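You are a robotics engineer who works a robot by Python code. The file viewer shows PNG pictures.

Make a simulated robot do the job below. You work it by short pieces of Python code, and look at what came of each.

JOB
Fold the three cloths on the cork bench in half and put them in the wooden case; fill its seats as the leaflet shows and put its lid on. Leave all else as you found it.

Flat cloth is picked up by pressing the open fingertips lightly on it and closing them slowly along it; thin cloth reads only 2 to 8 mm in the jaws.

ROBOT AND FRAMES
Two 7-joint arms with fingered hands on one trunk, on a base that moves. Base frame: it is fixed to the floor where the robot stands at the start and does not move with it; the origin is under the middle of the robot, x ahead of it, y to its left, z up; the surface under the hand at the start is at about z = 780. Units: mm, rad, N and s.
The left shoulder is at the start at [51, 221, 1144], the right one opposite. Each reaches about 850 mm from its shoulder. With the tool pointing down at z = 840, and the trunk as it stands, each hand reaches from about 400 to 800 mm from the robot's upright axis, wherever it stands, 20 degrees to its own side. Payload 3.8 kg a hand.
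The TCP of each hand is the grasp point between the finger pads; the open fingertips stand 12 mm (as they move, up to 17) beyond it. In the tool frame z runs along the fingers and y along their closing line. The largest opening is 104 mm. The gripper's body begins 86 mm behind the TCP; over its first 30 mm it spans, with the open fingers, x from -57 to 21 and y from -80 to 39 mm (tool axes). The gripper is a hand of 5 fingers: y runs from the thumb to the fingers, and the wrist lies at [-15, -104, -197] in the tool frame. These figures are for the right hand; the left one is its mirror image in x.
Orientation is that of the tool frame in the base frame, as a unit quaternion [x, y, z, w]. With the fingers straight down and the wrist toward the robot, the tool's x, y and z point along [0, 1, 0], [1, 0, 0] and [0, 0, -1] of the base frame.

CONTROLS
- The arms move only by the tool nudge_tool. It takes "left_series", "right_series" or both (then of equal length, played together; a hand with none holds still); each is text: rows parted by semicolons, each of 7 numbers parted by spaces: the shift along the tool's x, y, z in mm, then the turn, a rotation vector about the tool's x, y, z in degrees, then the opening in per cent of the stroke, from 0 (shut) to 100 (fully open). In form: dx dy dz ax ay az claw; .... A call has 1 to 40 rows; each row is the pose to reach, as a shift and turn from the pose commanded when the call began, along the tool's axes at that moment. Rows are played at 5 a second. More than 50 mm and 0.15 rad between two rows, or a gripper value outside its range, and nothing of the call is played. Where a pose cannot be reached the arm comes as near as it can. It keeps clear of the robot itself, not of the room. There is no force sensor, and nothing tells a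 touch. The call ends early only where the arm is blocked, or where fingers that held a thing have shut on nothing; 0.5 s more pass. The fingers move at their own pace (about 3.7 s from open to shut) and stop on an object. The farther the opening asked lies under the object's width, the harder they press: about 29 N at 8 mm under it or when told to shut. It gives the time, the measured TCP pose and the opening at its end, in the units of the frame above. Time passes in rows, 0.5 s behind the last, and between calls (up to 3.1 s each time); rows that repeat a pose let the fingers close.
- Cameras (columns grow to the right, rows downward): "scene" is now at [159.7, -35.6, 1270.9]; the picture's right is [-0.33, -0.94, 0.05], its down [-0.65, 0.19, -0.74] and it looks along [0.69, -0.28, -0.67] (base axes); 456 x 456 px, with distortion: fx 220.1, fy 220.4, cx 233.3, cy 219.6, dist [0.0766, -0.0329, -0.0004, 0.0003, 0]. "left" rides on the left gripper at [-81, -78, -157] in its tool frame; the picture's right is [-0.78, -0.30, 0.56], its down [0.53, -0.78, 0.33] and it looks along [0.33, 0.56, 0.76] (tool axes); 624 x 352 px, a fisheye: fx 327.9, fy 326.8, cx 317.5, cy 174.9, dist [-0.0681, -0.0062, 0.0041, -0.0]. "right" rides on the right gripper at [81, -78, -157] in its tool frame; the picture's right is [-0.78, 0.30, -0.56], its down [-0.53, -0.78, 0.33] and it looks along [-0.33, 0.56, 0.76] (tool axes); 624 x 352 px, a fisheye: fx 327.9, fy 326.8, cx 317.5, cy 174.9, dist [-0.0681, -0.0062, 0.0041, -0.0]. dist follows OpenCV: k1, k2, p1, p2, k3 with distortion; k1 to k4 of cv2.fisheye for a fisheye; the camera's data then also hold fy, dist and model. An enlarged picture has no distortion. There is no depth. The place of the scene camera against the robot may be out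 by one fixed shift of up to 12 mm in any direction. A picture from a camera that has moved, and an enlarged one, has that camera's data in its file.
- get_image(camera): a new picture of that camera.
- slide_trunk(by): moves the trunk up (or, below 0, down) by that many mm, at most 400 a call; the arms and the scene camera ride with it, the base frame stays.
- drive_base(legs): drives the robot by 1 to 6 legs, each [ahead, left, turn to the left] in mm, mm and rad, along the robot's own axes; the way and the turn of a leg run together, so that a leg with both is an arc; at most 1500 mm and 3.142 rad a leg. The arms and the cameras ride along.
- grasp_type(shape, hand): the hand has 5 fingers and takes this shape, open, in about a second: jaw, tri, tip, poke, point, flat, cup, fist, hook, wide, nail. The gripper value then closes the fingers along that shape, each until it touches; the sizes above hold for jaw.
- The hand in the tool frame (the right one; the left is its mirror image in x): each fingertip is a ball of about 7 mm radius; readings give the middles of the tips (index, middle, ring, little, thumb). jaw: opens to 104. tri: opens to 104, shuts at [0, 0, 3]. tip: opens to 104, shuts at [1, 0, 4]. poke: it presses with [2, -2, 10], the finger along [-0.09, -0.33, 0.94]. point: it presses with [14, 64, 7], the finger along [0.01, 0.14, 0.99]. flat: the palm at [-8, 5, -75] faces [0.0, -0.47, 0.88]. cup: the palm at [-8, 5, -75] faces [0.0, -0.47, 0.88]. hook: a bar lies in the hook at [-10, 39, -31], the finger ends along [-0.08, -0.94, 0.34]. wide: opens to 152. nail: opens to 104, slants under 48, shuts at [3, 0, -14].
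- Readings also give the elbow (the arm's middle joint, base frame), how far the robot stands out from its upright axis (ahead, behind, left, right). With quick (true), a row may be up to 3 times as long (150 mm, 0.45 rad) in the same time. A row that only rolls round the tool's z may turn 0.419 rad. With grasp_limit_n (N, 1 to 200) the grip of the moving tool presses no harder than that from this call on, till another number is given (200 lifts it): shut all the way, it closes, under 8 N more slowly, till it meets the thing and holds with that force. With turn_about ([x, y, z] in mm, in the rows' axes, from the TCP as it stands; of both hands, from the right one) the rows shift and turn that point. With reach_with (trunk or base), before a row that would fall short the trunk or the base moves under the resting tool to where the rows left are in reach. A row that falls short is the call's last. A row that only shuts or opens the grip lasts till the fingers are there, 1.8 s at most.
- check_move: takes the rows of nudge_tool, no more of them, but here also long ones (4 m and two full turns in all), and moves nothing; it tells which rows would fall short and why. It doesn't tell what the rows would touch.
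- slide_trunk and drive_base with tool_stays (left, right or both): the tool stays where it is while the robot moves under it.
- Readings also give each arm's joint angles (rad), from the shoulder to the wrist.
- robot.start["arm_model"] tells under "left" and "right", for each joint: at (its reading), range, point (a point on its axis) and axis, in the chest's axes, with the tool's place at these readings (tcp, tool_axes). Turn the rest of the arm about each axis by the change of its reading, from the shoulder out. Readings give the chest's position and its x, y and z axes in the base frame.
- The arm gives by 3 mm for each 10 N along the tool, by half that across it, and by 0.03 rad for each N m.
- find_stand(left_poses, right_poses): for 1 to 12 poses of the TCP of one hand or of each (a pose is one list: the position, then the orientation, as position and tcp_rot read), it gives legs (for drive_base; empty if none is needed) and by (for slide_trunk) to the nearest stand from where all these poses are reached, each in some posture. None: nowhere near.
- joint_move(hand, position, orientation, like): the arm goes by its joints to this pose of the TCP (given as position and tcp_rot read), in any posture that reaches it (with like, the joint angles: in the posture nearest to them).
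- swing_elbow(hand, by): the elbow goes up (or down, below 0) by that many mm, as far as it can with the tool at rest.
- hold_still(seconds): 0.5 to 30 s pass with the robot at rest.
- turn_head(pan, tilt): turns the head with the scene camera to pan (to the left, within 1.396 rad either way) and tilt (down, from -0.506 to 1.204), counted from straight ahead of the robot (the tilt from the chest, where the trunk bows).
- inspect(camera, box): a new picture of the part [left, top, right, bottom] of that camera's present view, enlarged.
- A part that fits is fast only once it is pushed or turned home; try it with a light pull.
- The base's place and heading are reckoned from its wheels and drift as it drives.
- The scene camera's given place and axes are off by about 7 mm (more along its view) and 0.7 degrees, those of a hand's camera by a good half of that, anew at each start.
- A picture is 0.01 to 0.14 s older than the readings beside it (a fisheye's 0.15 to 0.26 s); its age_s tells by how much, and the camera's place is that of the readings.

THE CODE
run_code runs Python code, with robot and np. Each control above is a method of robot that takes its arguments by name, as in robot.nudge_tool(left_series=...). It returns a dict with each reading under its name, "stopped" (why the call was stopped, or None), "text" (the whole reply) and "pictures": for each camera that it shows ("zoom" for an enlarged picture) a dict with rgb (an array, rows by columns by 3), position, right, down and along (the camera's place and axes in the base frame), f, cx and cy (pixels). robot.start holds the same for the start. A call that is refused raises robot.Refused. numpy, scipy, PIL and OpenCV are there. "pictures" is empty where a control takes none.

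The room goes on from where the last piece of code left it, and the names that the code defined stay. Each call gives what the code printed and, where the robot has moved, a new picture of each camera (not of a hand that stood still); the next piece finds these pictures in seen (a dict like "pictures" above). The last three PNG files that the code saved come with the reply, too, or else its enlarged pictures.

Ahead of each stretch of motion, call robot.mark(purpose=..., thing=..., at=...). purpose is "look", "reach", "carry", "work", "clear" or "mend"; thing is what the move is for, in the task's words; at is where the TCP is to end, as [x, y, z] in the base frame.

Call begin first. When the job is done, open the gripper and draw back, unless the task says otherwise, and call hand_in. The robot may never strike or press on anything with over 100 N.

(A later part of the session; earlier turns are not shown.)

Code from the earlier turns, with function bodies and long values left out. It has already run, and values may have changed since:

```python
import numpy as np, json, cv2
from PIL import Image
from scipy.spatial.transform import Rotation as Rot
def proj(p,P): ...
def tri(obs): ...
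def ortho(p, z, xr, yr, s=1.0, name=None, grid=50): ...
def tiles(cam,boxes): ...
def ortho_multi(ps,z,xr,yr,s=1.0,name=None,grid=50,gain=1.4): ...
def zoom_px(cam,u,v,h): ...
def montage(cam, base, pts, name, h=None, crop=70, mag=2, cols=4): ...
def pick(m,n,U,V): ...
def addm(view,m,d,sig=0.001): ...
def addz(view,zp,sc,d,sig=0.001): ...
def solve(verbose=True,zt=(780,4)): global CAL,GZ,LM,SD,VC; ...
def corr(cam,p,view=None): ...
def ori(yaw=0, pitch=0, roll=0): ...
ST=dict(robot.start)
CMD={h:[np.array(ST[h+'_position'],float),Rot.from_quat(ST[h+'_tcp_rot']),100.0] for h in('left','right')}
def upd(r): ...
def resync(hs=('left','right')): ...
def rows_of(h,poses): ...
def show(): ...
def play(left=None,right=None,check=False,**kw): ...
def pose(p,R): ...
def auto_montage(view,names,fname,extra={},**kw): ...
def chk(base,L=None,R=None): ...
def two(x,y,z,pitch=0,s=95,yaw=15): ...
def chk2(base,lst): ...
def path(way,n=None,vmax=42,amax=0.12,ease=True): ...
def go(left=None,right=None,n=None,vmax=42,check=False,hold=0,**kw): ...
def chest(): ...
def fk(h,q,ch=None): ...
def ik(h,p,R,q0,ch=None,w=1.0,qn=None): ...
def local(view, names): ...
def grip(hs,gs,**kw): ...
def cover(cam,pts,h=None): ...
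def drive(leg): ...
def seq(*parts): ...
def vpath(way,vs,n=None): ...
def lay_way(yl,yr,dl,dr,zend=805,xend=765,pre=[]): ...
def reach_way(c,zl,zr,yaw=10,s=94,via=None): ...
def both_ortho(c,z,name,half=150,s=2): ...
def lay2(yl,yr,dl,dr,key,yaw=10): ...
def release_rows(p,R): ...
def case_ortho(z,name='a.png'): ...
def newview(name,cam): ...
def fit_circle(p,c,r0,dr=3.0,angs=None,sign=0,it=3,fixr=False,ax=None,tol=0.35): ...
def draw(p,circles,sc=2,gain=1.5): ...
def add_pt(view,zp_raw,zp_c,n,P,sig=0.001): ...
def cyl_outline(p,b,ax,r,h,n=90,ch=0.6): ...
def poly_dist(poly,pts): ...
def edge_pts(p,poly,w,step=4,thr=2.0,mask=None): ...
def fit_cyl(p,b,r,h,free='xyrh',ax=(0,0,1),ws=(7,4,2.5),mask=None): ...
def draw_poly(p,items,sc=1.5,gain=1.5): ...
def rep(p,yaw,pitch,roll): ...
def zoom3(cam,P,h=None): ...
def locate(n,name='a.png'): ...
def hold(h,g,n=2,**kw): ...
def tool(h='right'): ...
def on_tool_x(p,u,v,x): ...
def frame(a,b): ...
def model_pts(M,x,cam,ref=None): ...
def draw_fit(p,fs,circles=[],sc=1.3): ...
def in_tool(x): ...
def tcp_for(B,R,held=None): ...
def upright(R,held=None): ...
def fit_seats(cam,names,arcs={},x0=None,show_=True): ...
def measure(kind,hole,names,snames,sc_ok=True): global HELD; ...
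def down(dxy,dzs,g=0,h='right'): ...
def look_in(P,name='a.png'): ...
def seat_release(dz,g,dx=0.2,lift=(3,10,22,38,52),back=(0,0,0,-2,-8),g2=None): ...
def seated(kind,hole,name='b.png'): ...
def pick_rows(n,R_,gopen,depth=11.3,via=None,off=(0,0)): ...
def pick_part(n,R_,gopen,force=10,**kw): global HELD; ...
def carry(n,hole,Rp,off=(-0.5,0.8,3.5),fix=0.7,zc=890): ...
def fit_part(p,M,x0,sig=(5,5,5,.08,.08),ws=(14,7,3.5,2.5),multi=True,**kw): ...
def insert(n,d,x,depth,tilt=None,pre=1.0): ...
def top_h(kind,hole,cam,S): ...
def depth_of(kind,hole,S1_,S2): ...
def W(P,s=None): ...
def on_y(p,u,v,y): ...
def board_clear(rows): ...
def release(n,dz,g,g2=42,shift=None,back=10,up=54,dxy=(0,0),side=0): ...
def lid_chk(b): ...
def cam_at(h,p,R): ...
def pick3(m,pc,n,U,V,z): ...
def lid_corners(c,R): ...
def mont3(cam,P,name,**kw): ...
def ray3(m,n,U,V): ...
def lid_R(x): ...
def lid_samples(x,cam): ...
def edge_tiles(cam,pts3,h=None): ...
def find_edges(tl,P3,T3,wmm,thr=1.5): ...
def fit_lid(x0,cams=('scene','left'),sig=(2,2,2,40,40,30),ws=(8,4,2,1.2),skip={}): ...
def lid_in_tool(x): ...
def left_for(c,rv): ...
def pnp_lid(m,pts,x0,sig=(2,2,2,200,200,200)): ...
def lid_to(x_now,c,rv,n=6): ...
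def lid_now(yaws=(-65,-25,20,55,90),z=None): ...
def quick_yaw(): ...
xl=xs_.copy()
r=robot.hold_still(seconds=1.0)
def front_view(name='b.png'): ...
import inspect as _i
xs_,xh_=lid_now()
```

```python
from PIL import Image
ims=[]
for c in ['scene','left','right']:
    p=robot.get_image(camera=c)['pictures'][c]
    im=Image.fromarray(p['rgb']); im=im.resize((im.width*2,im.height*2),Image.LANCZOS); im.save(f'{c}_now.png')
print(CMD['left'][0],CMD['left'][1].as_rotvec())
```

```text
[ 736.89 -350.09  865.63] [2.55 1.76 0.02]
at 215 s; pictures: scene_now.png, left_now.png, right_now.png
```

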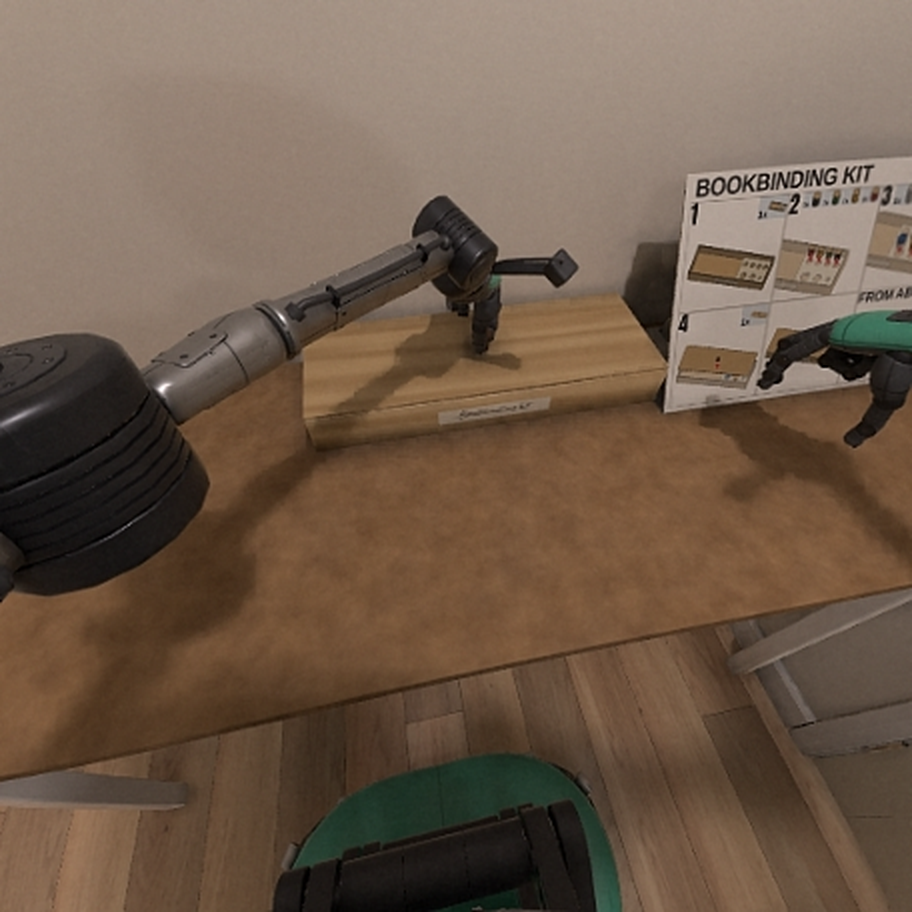

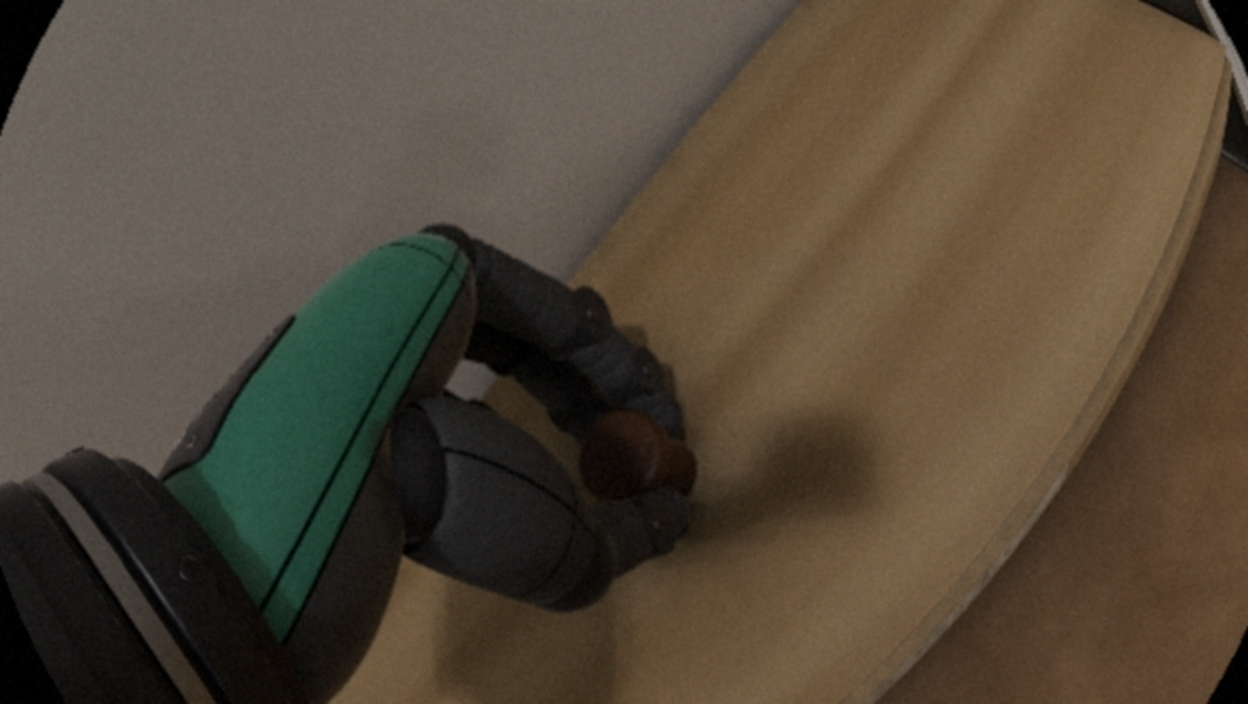

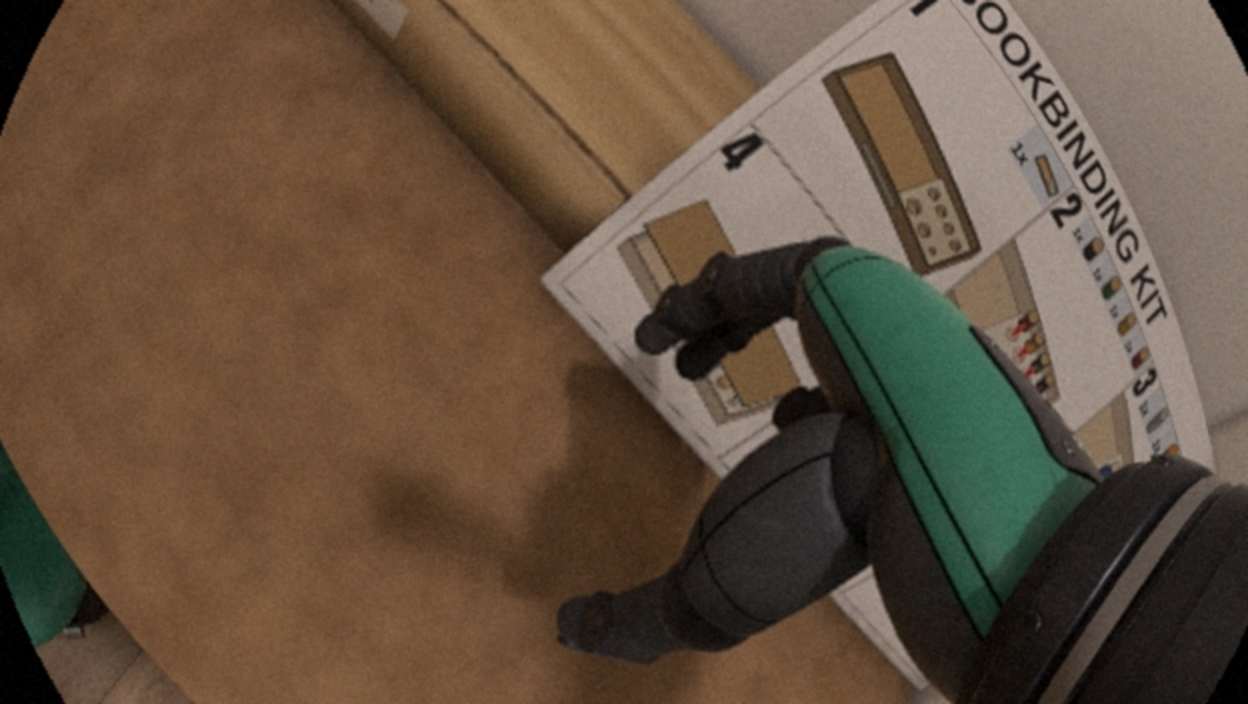

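```python
x_now=np.array([734.4,-350.1,849.6,0,-25,23.])
p,R,_=CMD['left']
def lid_pose(c,rv):
    Q=Rot.from_rotvec(np.array(rv)/1000)*lid_R(x_now).inv()
    return (np.array(c,float)+Q.apply(p-x_now[:3]),Q*R,0)
rows=[lid_pose([733.6,-350.2,849.3],[0,-24,22.5]),
      lid_pose([732.6,-350.3,848.5],[0,-22,22]),
      lid_pose([732.2,-350.4,847.2],[0,-16,21.5]),
      lid_pose([732.1,-350.4,845.5],[0,-9,21.5]),
      lid_pose([732.1,-350.4,843.8],[0,-3,21.5]),
      lid_pose([732.1,-350.4,842.4],[0,0,21.5]),
      lid_pose([732.1,-350.4,841.6],[0,0,21.5])]
print([r[0].round(1) for r in rows])
robot.mark(purpose='carry',thing='lid of the wooden case',at=rows[-1][0].round(1).tolist())
play(left=rows)
show()
mont3('scene',lid_corners(np.array([732.15,-350.4,843.]),Rot.from_rotvec([0,0,.0205])),'a.png',crop=66,mag=3)
front_view()
```

```text
[array([ 736.1, -350.2,  865.3]), array([ 735.1, -350.3,  864.5]), array([ 734.8, -350.4,  863.2]), array([ 734.8, -350.4,  861.5]), array([ 734.9, -350.4,  859.8]), array([ 735. , -350.4,  858.4]), array([ 735. , -350.4,  857.6])]
left [735.4, -350.5, 860.8] err [ 0.4 -0.1  3.2] rot err [-0.1 -0.3 -0. ] gap 11.4 elbow [400.0, -71.8, 1087.8]
right [504.5, -665.0, 905.9] err [-0.5  0.   0.9] rot err [-0.3 -0.1 -0. ] gap 81.6 elbow [93.1, -711.2, 1192.0]
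t 216.1 base [76.3, -201.9, -0.004] chest [86.6, -201.4, 1151.0] stopped None
left [735.4, -350.5, 860.8] err [ 0.4 -0.1  3.2] rot err [-0.1 -0.3 -0. ] gap 11.4 elbow [400.0, -71.8, 1087.8]
right [504.5, -665.0, 905.9] err [-0.5  0.   0.9] rot err [-0.3 -0.1 -0. ] gap 81.6 elbow [93.1, -711.2, 1192.0]
t 216.1 base [76.3, -201.9, -0.004] chest [86.6, -201.4, 1151.0] stopped None
at 216 s; pictures: scene, left, a.png, b.png
```

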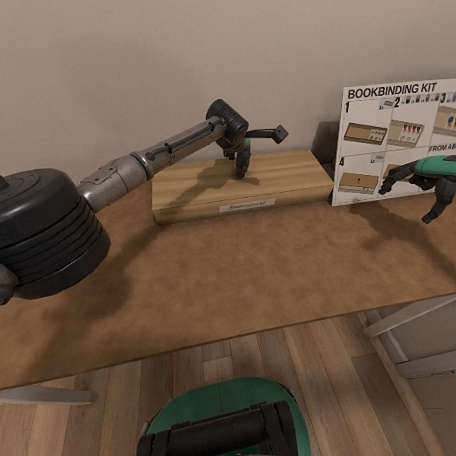

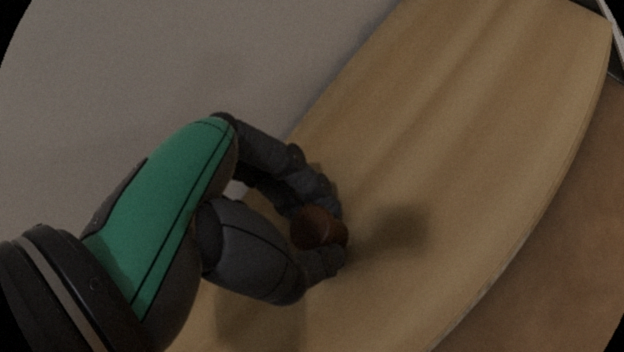

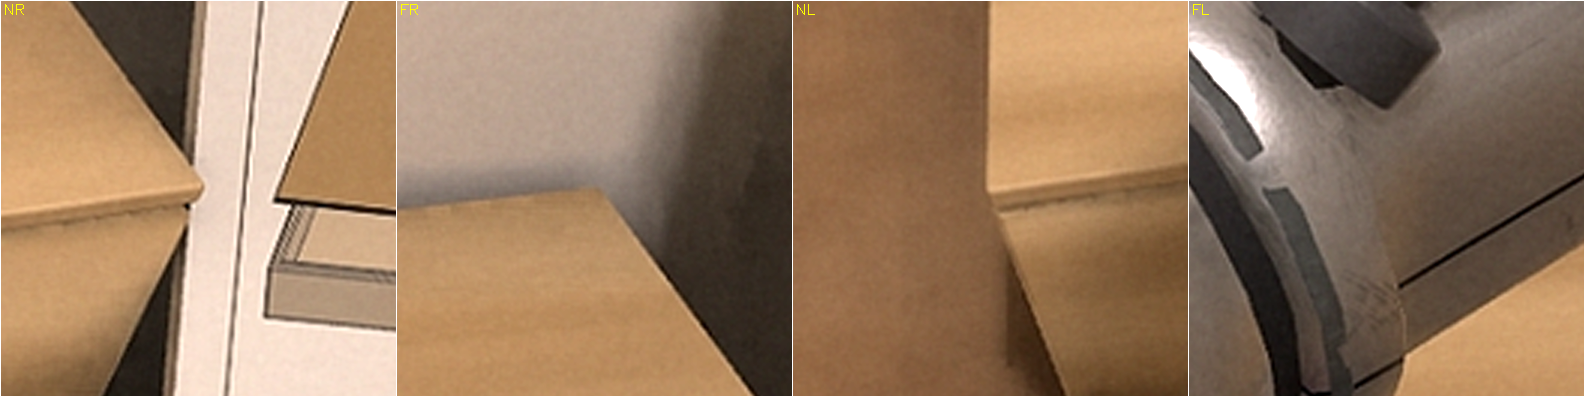

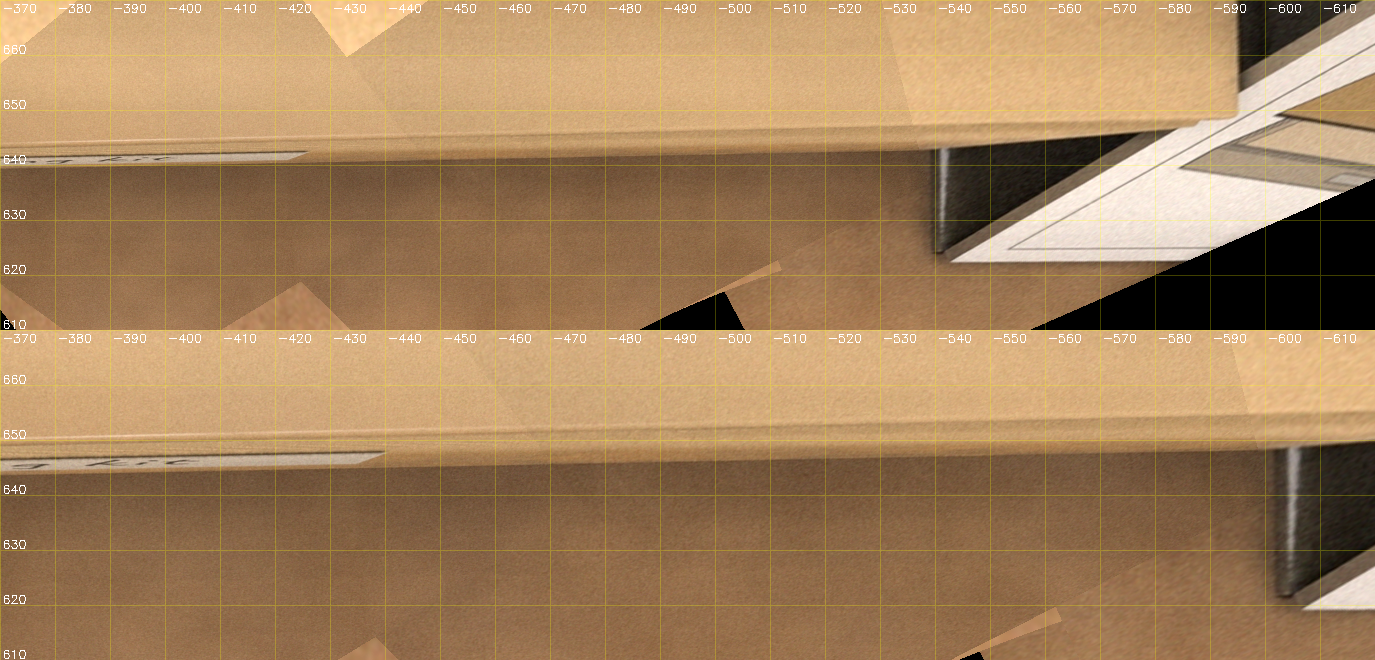

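```python
xs_,xh_=lid_now()
print(xs_,xh_)
pts={'NR':[648.4,-601.9,842],'r':[646.5,-500,842],'mid':[643.5,-350,842],'NL':[638.75,-102.3,842]}
mont3('scene',{k:np.array(v) for k,v in pts.items()},'a.png',crop=30,mag=6)
mont3('right',{'a':np.array([647,-520,842.]),'b':np.array([645,-450,842.])},'b.png',crop=60,mag=5)
mont3('left',{'NR':np.array([648.4,-601.9,842.]),'FR':np.array([826.4,-598.4,842.]),'f':np.array([823.4,-450,842.])},'c.png',crop=50,mag=5)
```

```text
coarse yaw 36.0 hand says 17.5
lid [ 732.9  -350.36  845.59   -2.01   10.99   20.66] {np.str_('scene far'): (55, 58, 0.02), np.str_('scene left'): (22, 27, 0.01), np.str_('scene near'): (70, 70, -0.01), np.str_('scene right'): (29, 30, -0.04)}
lid [ 732.75 -349.75  845.66    1.38    3.3    22.9 ] {np.str_('left far'): (32, 36, -0.01), np.str_('left left'): (0, 2, 1.3), np.str_('left near'): (36, 36, 0.01), np.str_('left right'): (6, 6, -0.0)}
[ 732.9  -350.36  845.59   -2.01   10.99   20.66] [ 732.75 -349.75  845.66    1.38    3.3    22.9 ]
at 216 s; pictures: a.png, c.png
```

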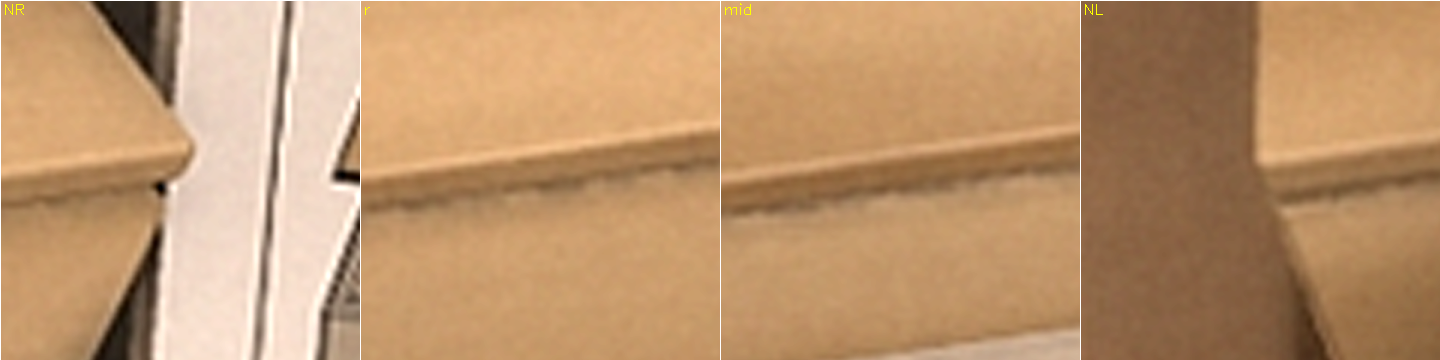

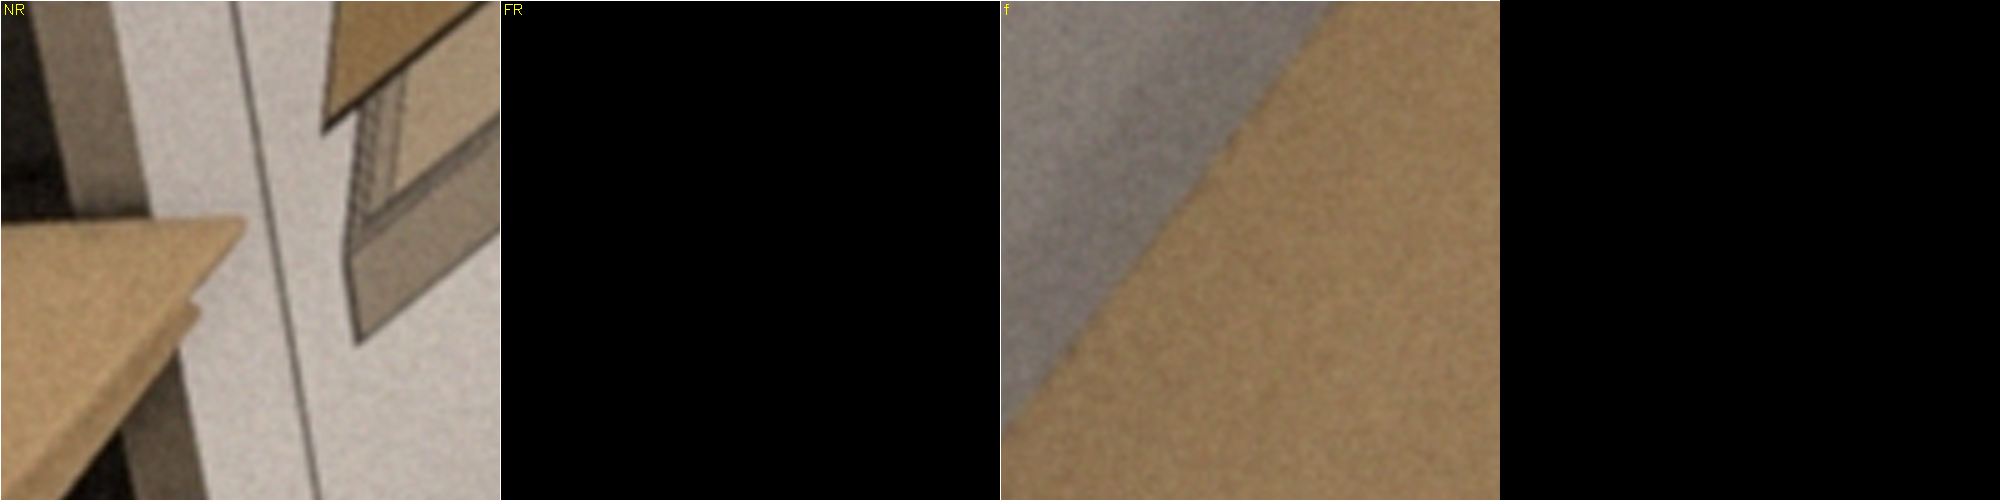

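```python
p,R,_=CMD['left']
rows=[(p+np.array([-0.1*k,0,-dz]),R,0) for k,dz in enumerate([1.5,3.2,5,6.5,7.5])]
robot.mark(purpose='work',thing='lid of the wooden case (press home)',at=[735,-350.4,857.5])
play(left=rows)
xs_,xh_=lid_now()
mont3('scene',{k:np.array(v) for k,v in pts.items()},'b.png',crop=30,mag=6)
```

```text
left [735.2, -350.8, 860.0] err [ 0.6 -0.4  9.9] rot err [-0.4 -0.6 -0.1] gap 11.7 elbow [398.9, -72.1, 1087.1]
right [503.6, -664.8, 906.2] err [-1.4  0.2  1.2] rot err [-0.3 -0.1 -0. ] gap 81.6 elbow [93.1, -711.2, 1192.0]
t 217.3 base [76.3, -201.9, -0.004] chest [85.2, -201.1, 1151.1] stopped None
coarse yaw 33.0 hand says 15.8
lid [ 732.88 -350.79  845.28   -2.58   10.85   20.22] {np.str_('scene far'): (52, 57, 0.02), np.str_('scene left'): (22, 26, -0.06), np.str_('scene near'): (70, 70, -0.0), np.str_('scene right'): (29, 30, -0.03)}
lid [ 732.64 -350.51  845.25   -3.65   -2.05   22.9 ] {np.str_('left far'): (33, 38, 0.0), np.str_('left left'): (0, 1, 1.88), np.str_('left near'): (35, 36, -0.02), np.str_('left right'): (6, 6, -0.01)}
at 217 s; pictures: scene, a.png, b.png
```

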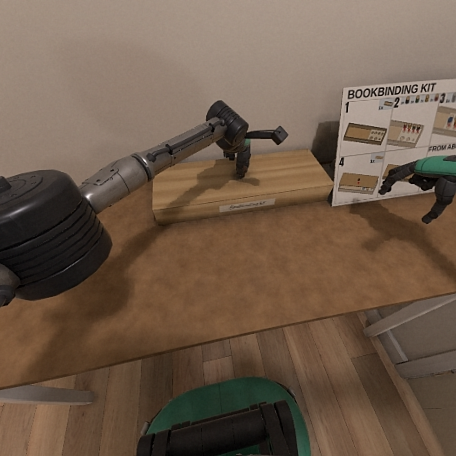

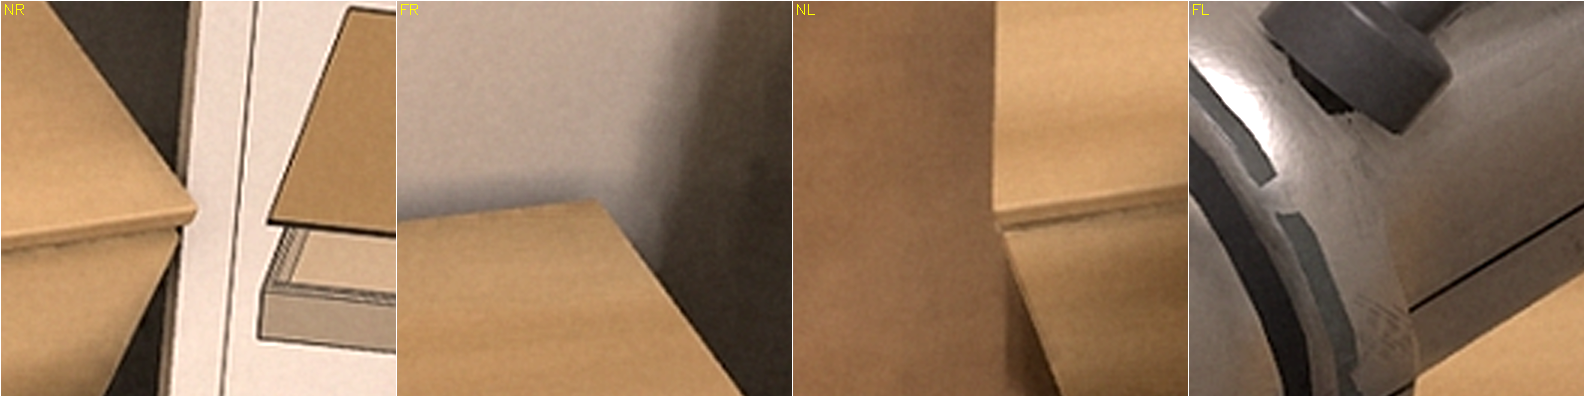

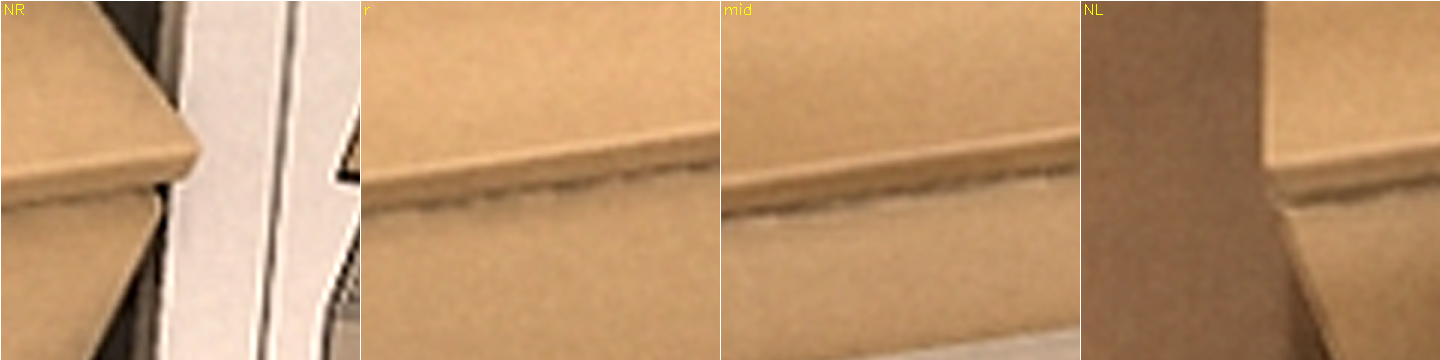

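```python
import inspect as I
for c in ['scene','left','right']:
    print(c,corr(c,robot.get_image(camera=c)['pictures'][c])['position'])
z=robot.inspect(camera='right',box=[200,0,330,130])['pictures']['zoom']; print(z['rgb'].shape)
Image.fromarray(z['rgb']).resize((z['rgb'].shape[1]*2,z['rgb'].shape[0]*2),Image.LANCZOS).save('a.png')
```

```text
scene [ 237.18 -223.91 1264.69]
left [ 628.91 -392.77 1013.78]
right [ 399.69 -608.97 1065.47]
(624, 624, 3)
at 217 s; pictures: a.png
```

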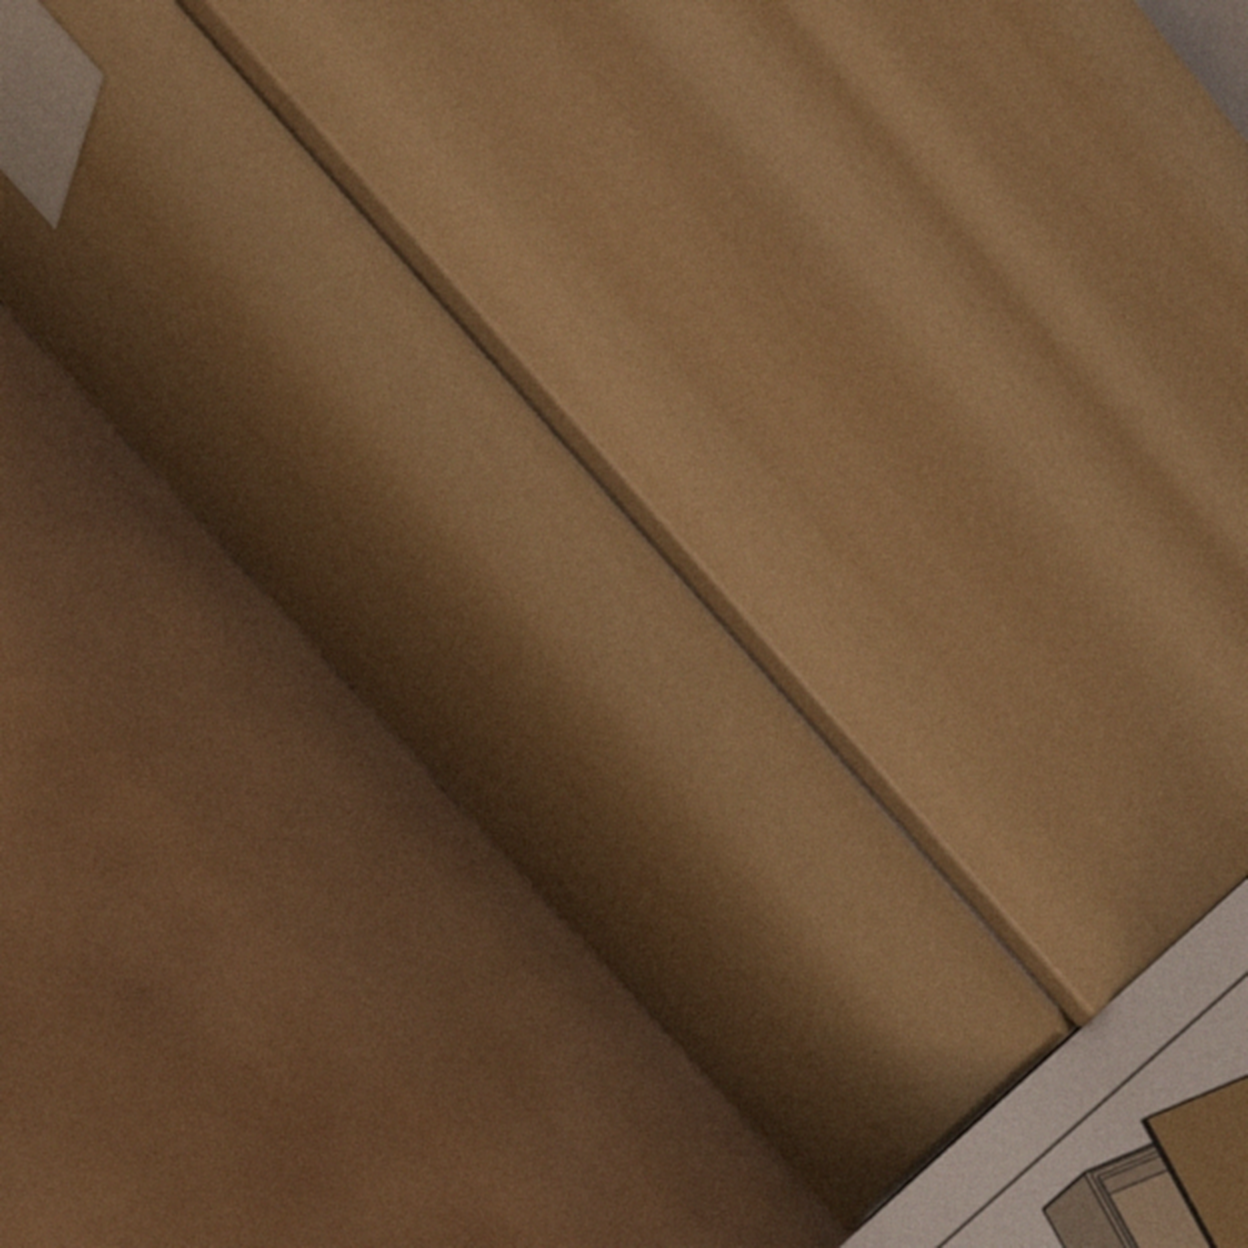

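```python
def front_x(y): return 638.75+(y+102.3)*(648.4-638.75)/(-601.9+102.3)
def rect_front(cam,yr,zr=(826,856),s=12,sy=None,h=None):
    sy=sy or s
    ys=np.arange(yr[0],yr[1],-1/sy); zs=np.arange(zr[1],zr[0],-1/s)
    yy=np.arange(yr[0],yr[1]-1,-30.)
    ps,ins=edge_tiles(cam,np.stack([front_x(yy),yy,np.full(len(yy),842.)],1),h)
    Z,Y=np.meshgrid(zs,ys,indexing='ij'); P=np.stack([front_x(Y).ravel(),Y.ravel(),Z.ravel()],1)
    out=np.zeros(Z.shape+(3,),np.float32); best=np.full(Z.shape,-1e9)
    for p in ps:
        uv=proj(p,P).astype(np.float32); u=uv[:,0].reshape(Z.shape); v=uv[:,1].reshape(Z.shape); h_,w=p['rgb'].shape[:2]
        m=np.minimum(np.minimum(u,w-1-u),np.minimum(v,h_-1-v)); sc=np.where(m>1,m,-1e10)
        im=cv2.remap(p['rgb'].astype(np.float32),u,v,cv2.INTER_CUBIC); k=sc>best; out[k]=im[k]; best[k]=sc[k]
    return out,ys,zs
def ticks(im,zs,gain=1.5):
    im=np.clip(im*gain,0,255).astype(np.uint8).copy()
    for z in range(int(zs.min())+1,int(zs.max())+1):
        r=int(np.argmin(np.abs(zs-z))); cv2.line(im,(0,r),(14 if z%5==0 else 6,r),(255,255,0),1); cv2.line(im,(im.shape[1]-6,r),(im.shape[1],r),(255,255,0),1)
        if z%5==0: cv2.putText(im,str(z),(16,r+4),0,0.4,(255,255,255),1)
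    return im
A,ys,zs=rect_front('scene',(-85,-620),sy=2.6); B,_,_=rect_front('right',(-85,-620),sy=2.6)
Image.fromarray(np.vstack([ticks(A,zs),ticks(B,zs,1.8)])).save('a.png')
A2,_,_=rect_front('scene',(-575,-615)); B2,_,_=rect_front('right',(-575,-615)); A3,_,_=rect_front('scene',(-90,-130))
Image.fromarray(np.hstack([ticks(A3,zs),ticks(A2,zs),ticks(B2,zs,1.8)])).save('b.png')
```

```text
at 217 s; pictures: a.png, b.png
```

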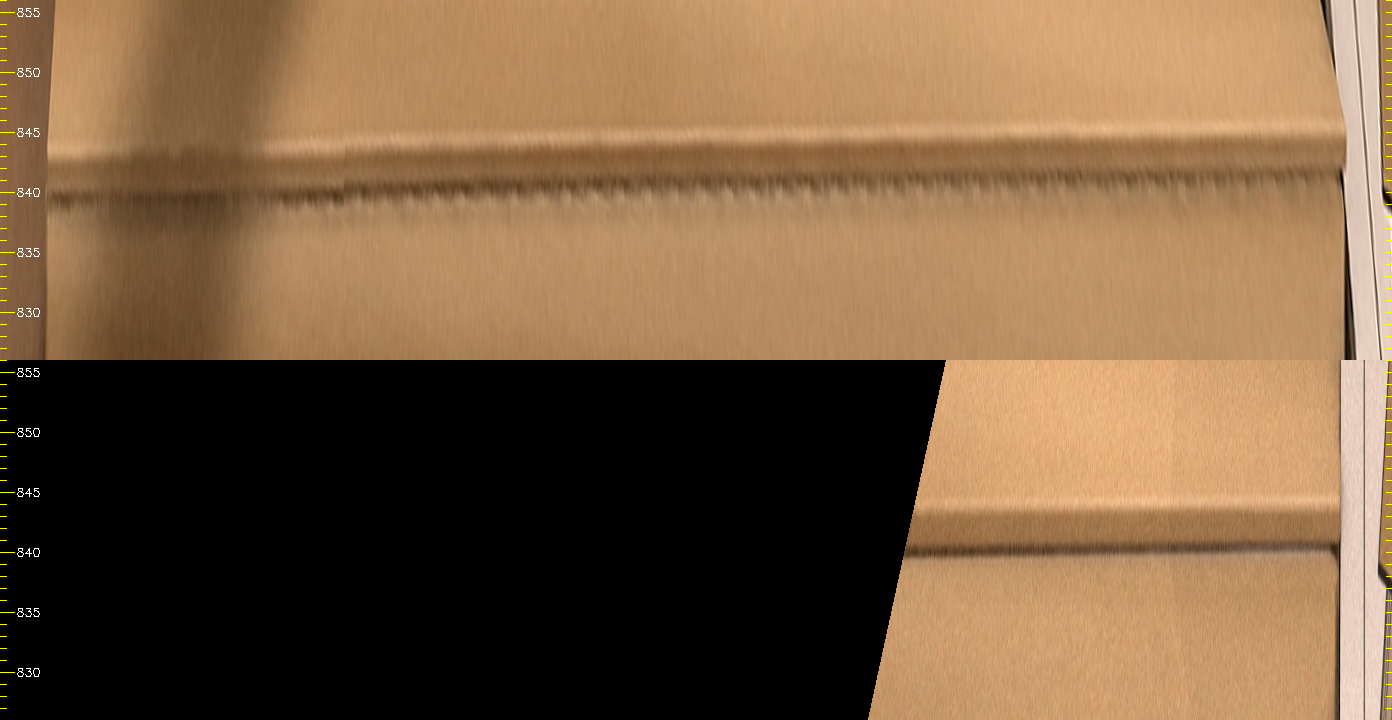

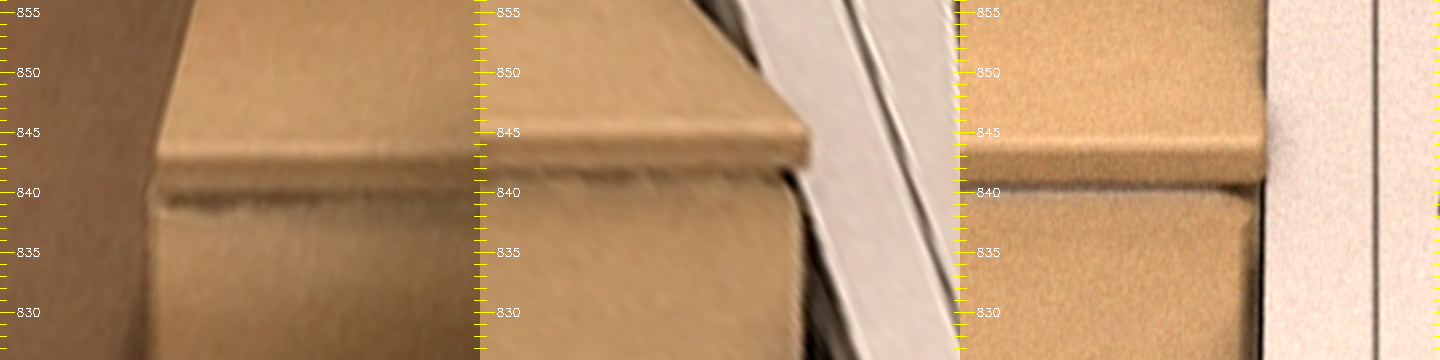

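```python
p,R,_=CMD['left']; print(p)
rows=[(np.array([p[0]+0.1*k,p[1],z]),R,0) for k,z in enumerate([853.5,857.5,861,863.6])]
robot.mark(purpose='work',thing='lid of the wooden case (check with a light pull)',at=[735,-350.4,861])
play(left=rows)
xs_,xh_=lid_now()
A,ys,zs=rect_front('scene',(-85,-620),sy=2.6); B,_,_=rect_front('right',(-85,-620),sy=2.6)
Image.fromarray(np.vstack([ticks(A,zs),ticks(B,zs,1.8)])).save('a.png')
A2,_,_=rect_front('scene',(-575,-615)); B2,_,_=rect_front('right',(-575,-615)); A3,_,_=rect_front('scene',(-90,-130))
Image.fromarray(np.hstack([ticks(A3,zs),ticks(A2,zs),ticks(B2,zs,1.8)])).save('b.png')
```

```text
[ 734.59 -350.39  850.06]
left [735.3, -350.2, 862.4] err [ 0.4  0.2 -1.2] rot err [-0.   0.1 -0. ] gap 11.4 elbow [400.1, -70.8, 1089.0]
right [505.4, -665.5, 905.6] err [ 0.4 -0.5  0.6] rot err [-0.2 -0.  -0. ] gap 81.6 elbow [92.9, -710.0, 1192.0]
t 218.5 base [76.3, -201.9, -0.004] chest [87.5, -201.6, 1150.8] stopped None
coarse yaw 18.0 hand says 17.4
lid [ 728.68 -350.62  848.01    3.01    6.56   28.44] {np.str_('scene far'): (56, 58, -0.04), np.str_('scene left'): (22, 28, 0.05), np.str_('scene near'): (45, 70, -0.01), np.str_('scene right'): (29, 30, -0.01)}
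lid [ 728.81 -350.3   847.95   -5.36  -14.23   20.12] {np.str_('left far'): (34, 37, -0.01), np.str_('left near'): (31, 35, 0.03), np.str_('left right'): (6, 6, 0.01)}
at 218 s; pictures: scene, a.png, b.png
```

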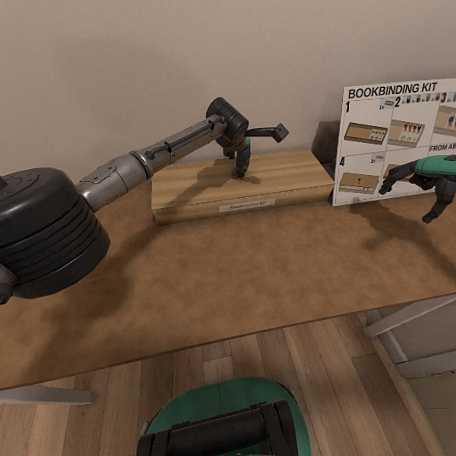

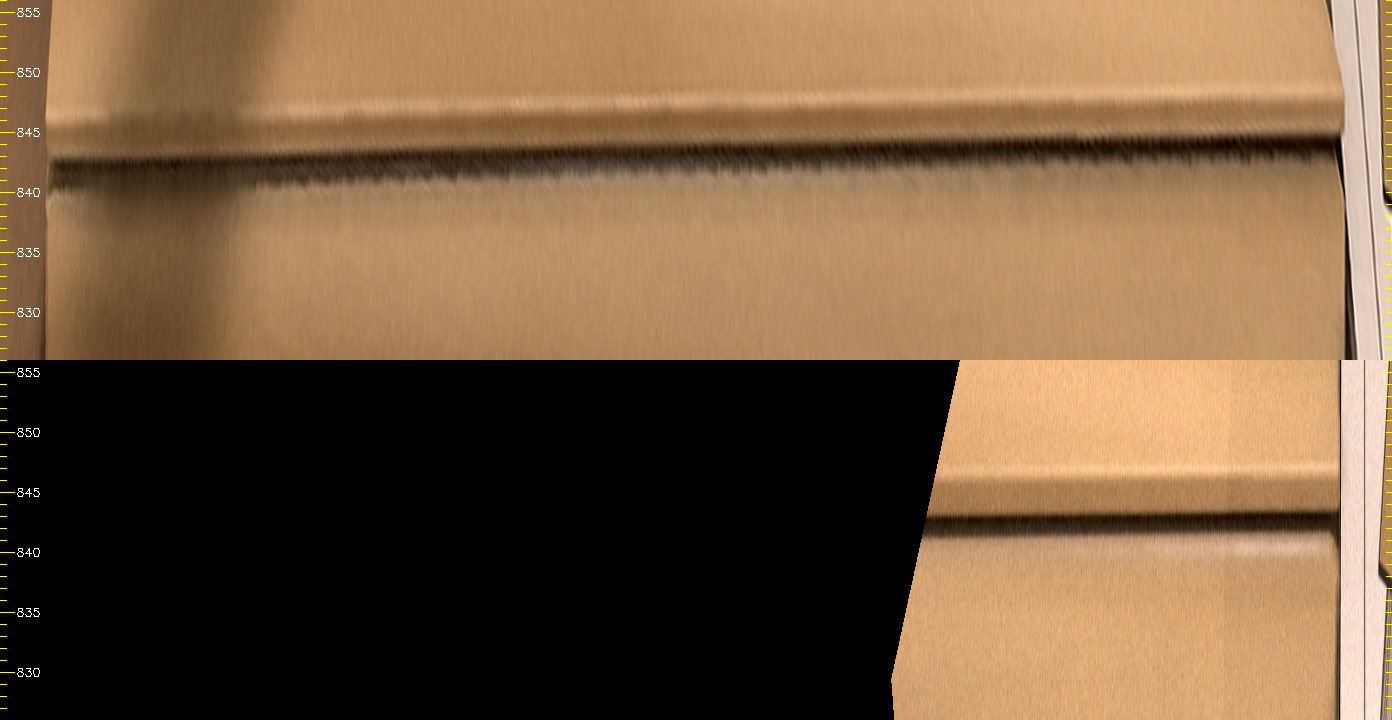

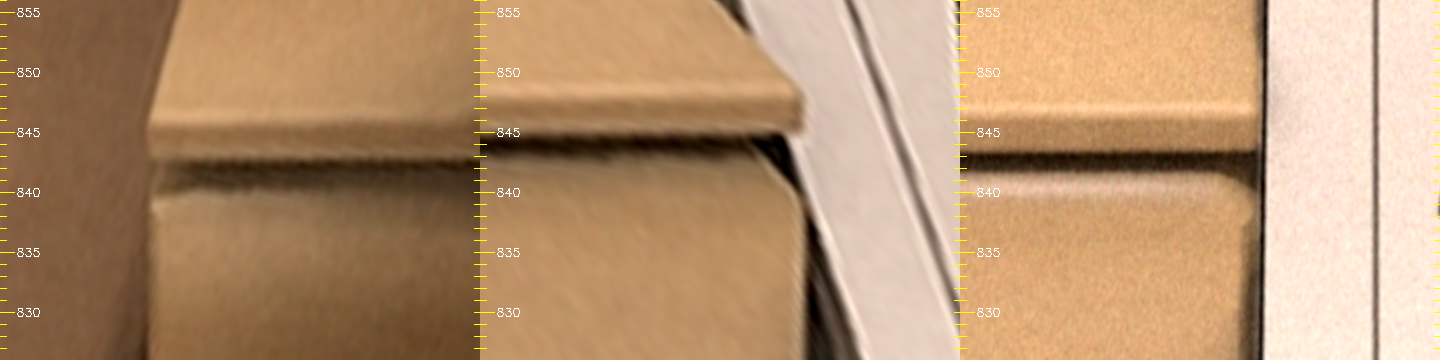

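```python
p,R,_=CMD['left']; print(p)
rows=[(np.array([p[0]-0.08*k,p[1]+0.1+0.08*k,z]),R,0) for k,z in enumerate([862,859.5,856,852,848.5,846.2])]
robot.mark(purpose='work',thing='lid of the wooden case (press home)',at=[735,-350.3,859.5])
play(left=rows)
xs_,xh_=lid_now()
A,ys,zs=rect_front('scene',(-85,-620),sy=2.6); B,_,_=rect_front('right',(-85,-620),sy=2.6)
Image.fromarray(np.vstack([ticks(A,zs),ticks(B,zs,1.8)])).save('a.png')
A2,_,_=rect_front('scene',(-575,-615)); B2,_,_=rect_front('right',(-575,-615)); A3,_,_=rect_front('scene',(-90,-130))
Image.fromarray(np.hstack([ticks(A3,zs),ticks(A2,zs),ticks(B2,zs,1.8)])).save('b.png')
```

```text
[ 734.89 -350.39  863.6 ]
left [734.8, -350.7, 858.9] err [ 0.3 -0.8 12.7] rot err [-0.3 -0.7 -0.1] gap 12.5 elbow [399.0, -72.0, 1084.8]
right [502.9, -664.6, 906.3] err [-2.1  0.4  1.3] rot err [-0.3 -0.2 -0. ] gap 81.6 elbow [92.9, -711.2, 1192.0]
t 220.0 base [76.3, -201.9, -0.004] chest [84.7, -200.9, 1151.3] stopped None
coarse yaw 36.0 hand says 15.8
lid [ 733.03 -350.27  845.04   -4.32   10.38   18.86] {np.str_('scene far'): (53, 56, 0.03), np.str_('scene left'): (21, 25, -0.04), np.str_('scene near'): (70, 70, 0.03), np.str_('scene right'): (30, 30, -0.04)}
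lid [ 732.33 -350.2   845.17   -1.76    0.18   24.05] {np.str_('left far'): (30, 37, -0.0), np.str_('left left'): (1, 2, 0.32), np.str_('left near'): (35, 36, 0.0), np.str_('left right'): (5, 5, -0.02)}
at 220 s; pictures: scene, left, a.png, b.png
```

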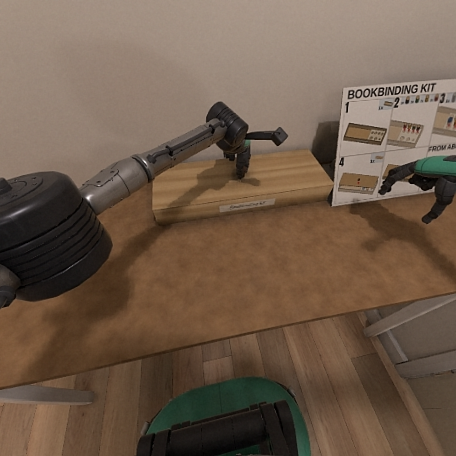

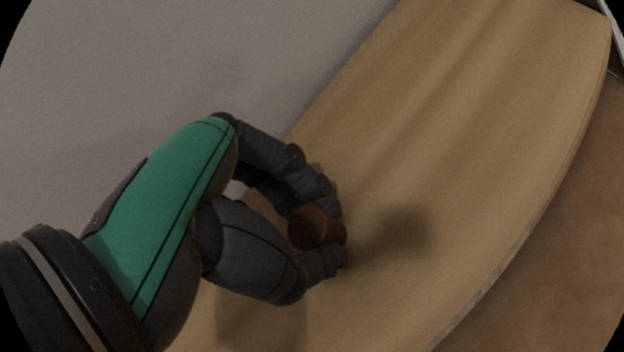

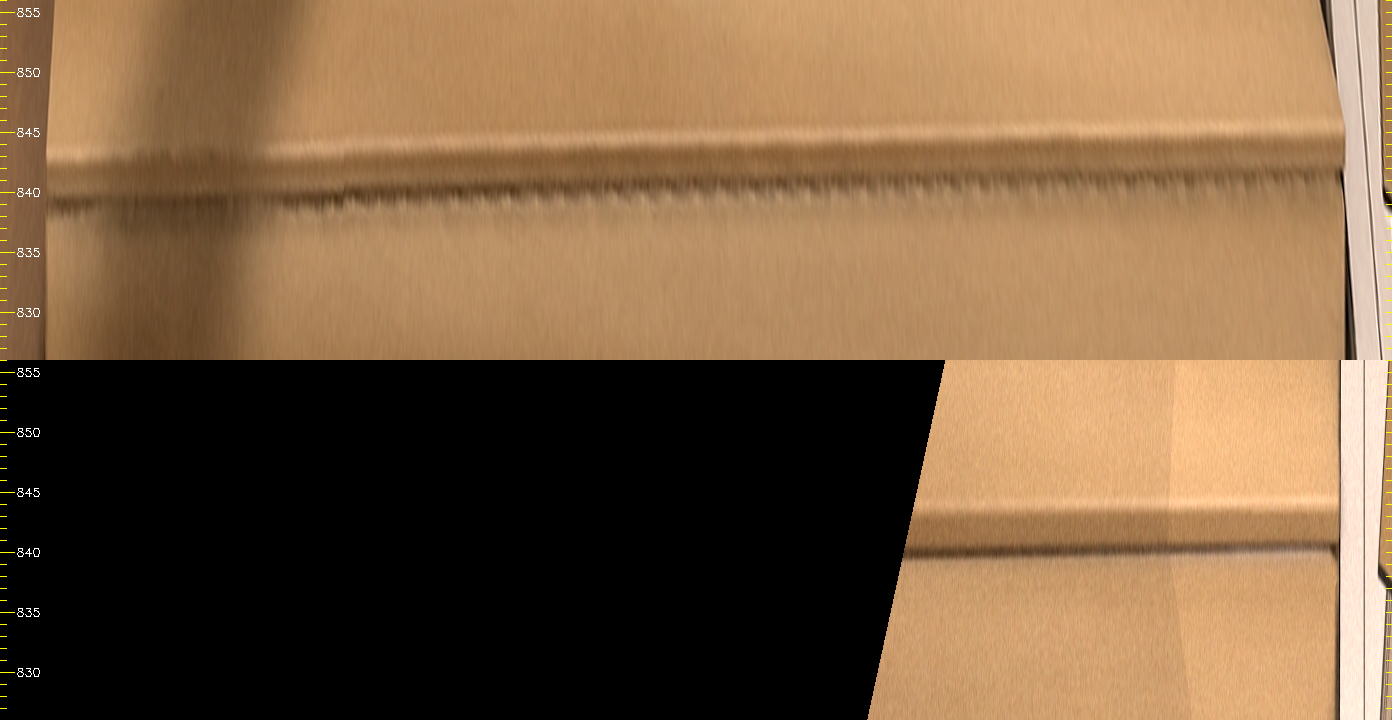

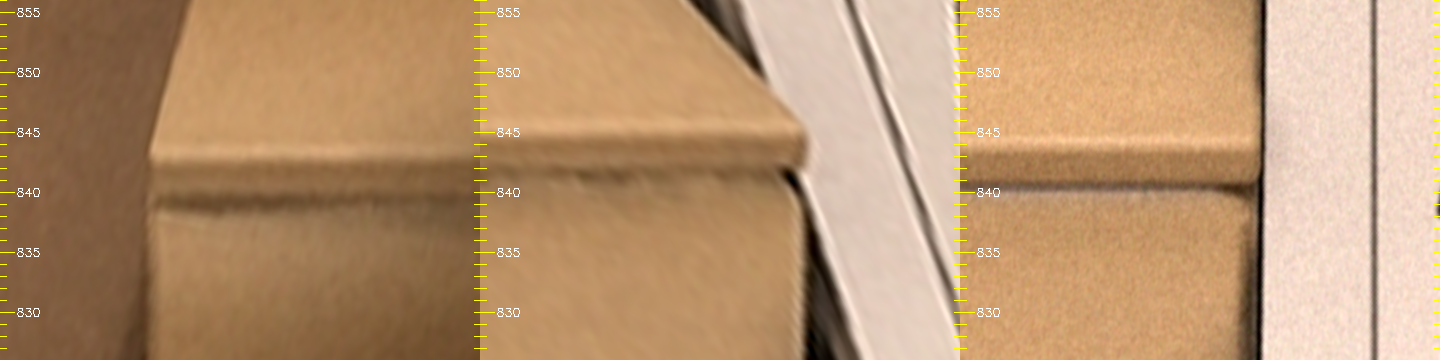

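```python
im=Image.fromarray(robot.start['pictures']['scene']['rgb']); im.resize((912,912),Image.LANCZOS).save('a.png')
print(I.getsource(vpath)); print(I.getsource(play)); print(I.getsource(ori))
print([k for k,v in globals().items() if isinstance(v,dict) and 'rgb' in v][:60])
```

```text
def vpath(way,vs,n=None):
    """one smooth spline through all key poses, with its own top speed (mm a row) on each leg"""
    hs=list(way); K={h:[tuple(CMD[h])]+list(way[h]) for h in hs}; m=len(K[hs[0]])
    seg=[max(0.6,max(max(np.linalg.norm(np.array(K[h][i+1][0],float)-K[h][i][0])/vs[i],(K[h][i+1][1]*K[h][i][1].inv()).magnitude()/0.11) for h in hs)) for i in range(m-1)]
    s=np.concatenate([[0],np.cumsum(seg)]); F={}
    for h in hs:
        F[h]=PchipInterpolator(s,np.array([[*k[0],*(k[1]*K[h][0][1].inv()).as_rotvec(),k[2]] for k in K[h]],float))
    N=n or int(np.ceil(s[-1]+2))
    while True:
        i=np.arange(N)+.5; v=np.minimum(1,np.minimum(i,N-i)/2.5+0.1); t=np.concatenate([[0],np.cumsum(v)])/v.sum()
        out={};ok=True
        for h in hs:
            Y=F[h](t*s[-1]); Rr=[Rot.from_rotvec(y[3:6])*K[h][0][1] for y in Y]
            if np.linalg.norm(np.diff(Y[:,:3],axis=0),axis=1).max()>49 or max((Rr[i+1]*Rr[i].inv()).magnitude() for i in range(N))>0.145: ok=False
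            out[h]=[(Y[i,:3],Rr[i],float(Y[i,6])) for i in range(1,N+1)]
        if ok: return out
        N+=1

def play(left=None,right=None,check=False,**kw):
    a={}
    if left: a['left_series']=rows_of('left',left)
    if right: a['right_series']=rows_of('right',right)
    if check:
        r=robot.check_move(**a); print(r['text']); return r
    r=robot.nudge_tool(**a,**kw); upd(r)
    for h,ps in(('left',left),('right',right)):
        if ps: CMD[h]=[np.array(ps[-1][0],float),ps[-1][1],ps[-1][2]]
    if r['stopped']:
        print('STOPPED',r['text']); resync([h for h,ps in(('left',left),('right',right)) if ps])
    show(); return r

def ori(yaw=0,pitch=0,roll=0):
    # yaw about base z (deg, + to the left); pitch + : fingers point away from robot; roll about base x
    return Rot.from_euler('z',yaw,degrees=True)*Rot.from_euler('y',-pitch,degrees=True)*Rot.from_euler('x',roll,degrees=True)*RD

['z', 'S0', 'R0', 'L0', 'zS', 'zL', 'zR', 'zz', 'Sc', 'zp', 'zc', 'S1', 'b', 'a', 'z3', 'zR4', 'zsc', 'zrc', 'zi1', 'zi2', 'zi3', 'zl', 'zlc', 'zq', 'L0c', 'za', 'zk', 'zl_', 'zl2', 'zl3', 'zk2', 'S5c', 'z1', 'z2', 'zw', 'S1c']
at 220 s; pictures: a.png
```

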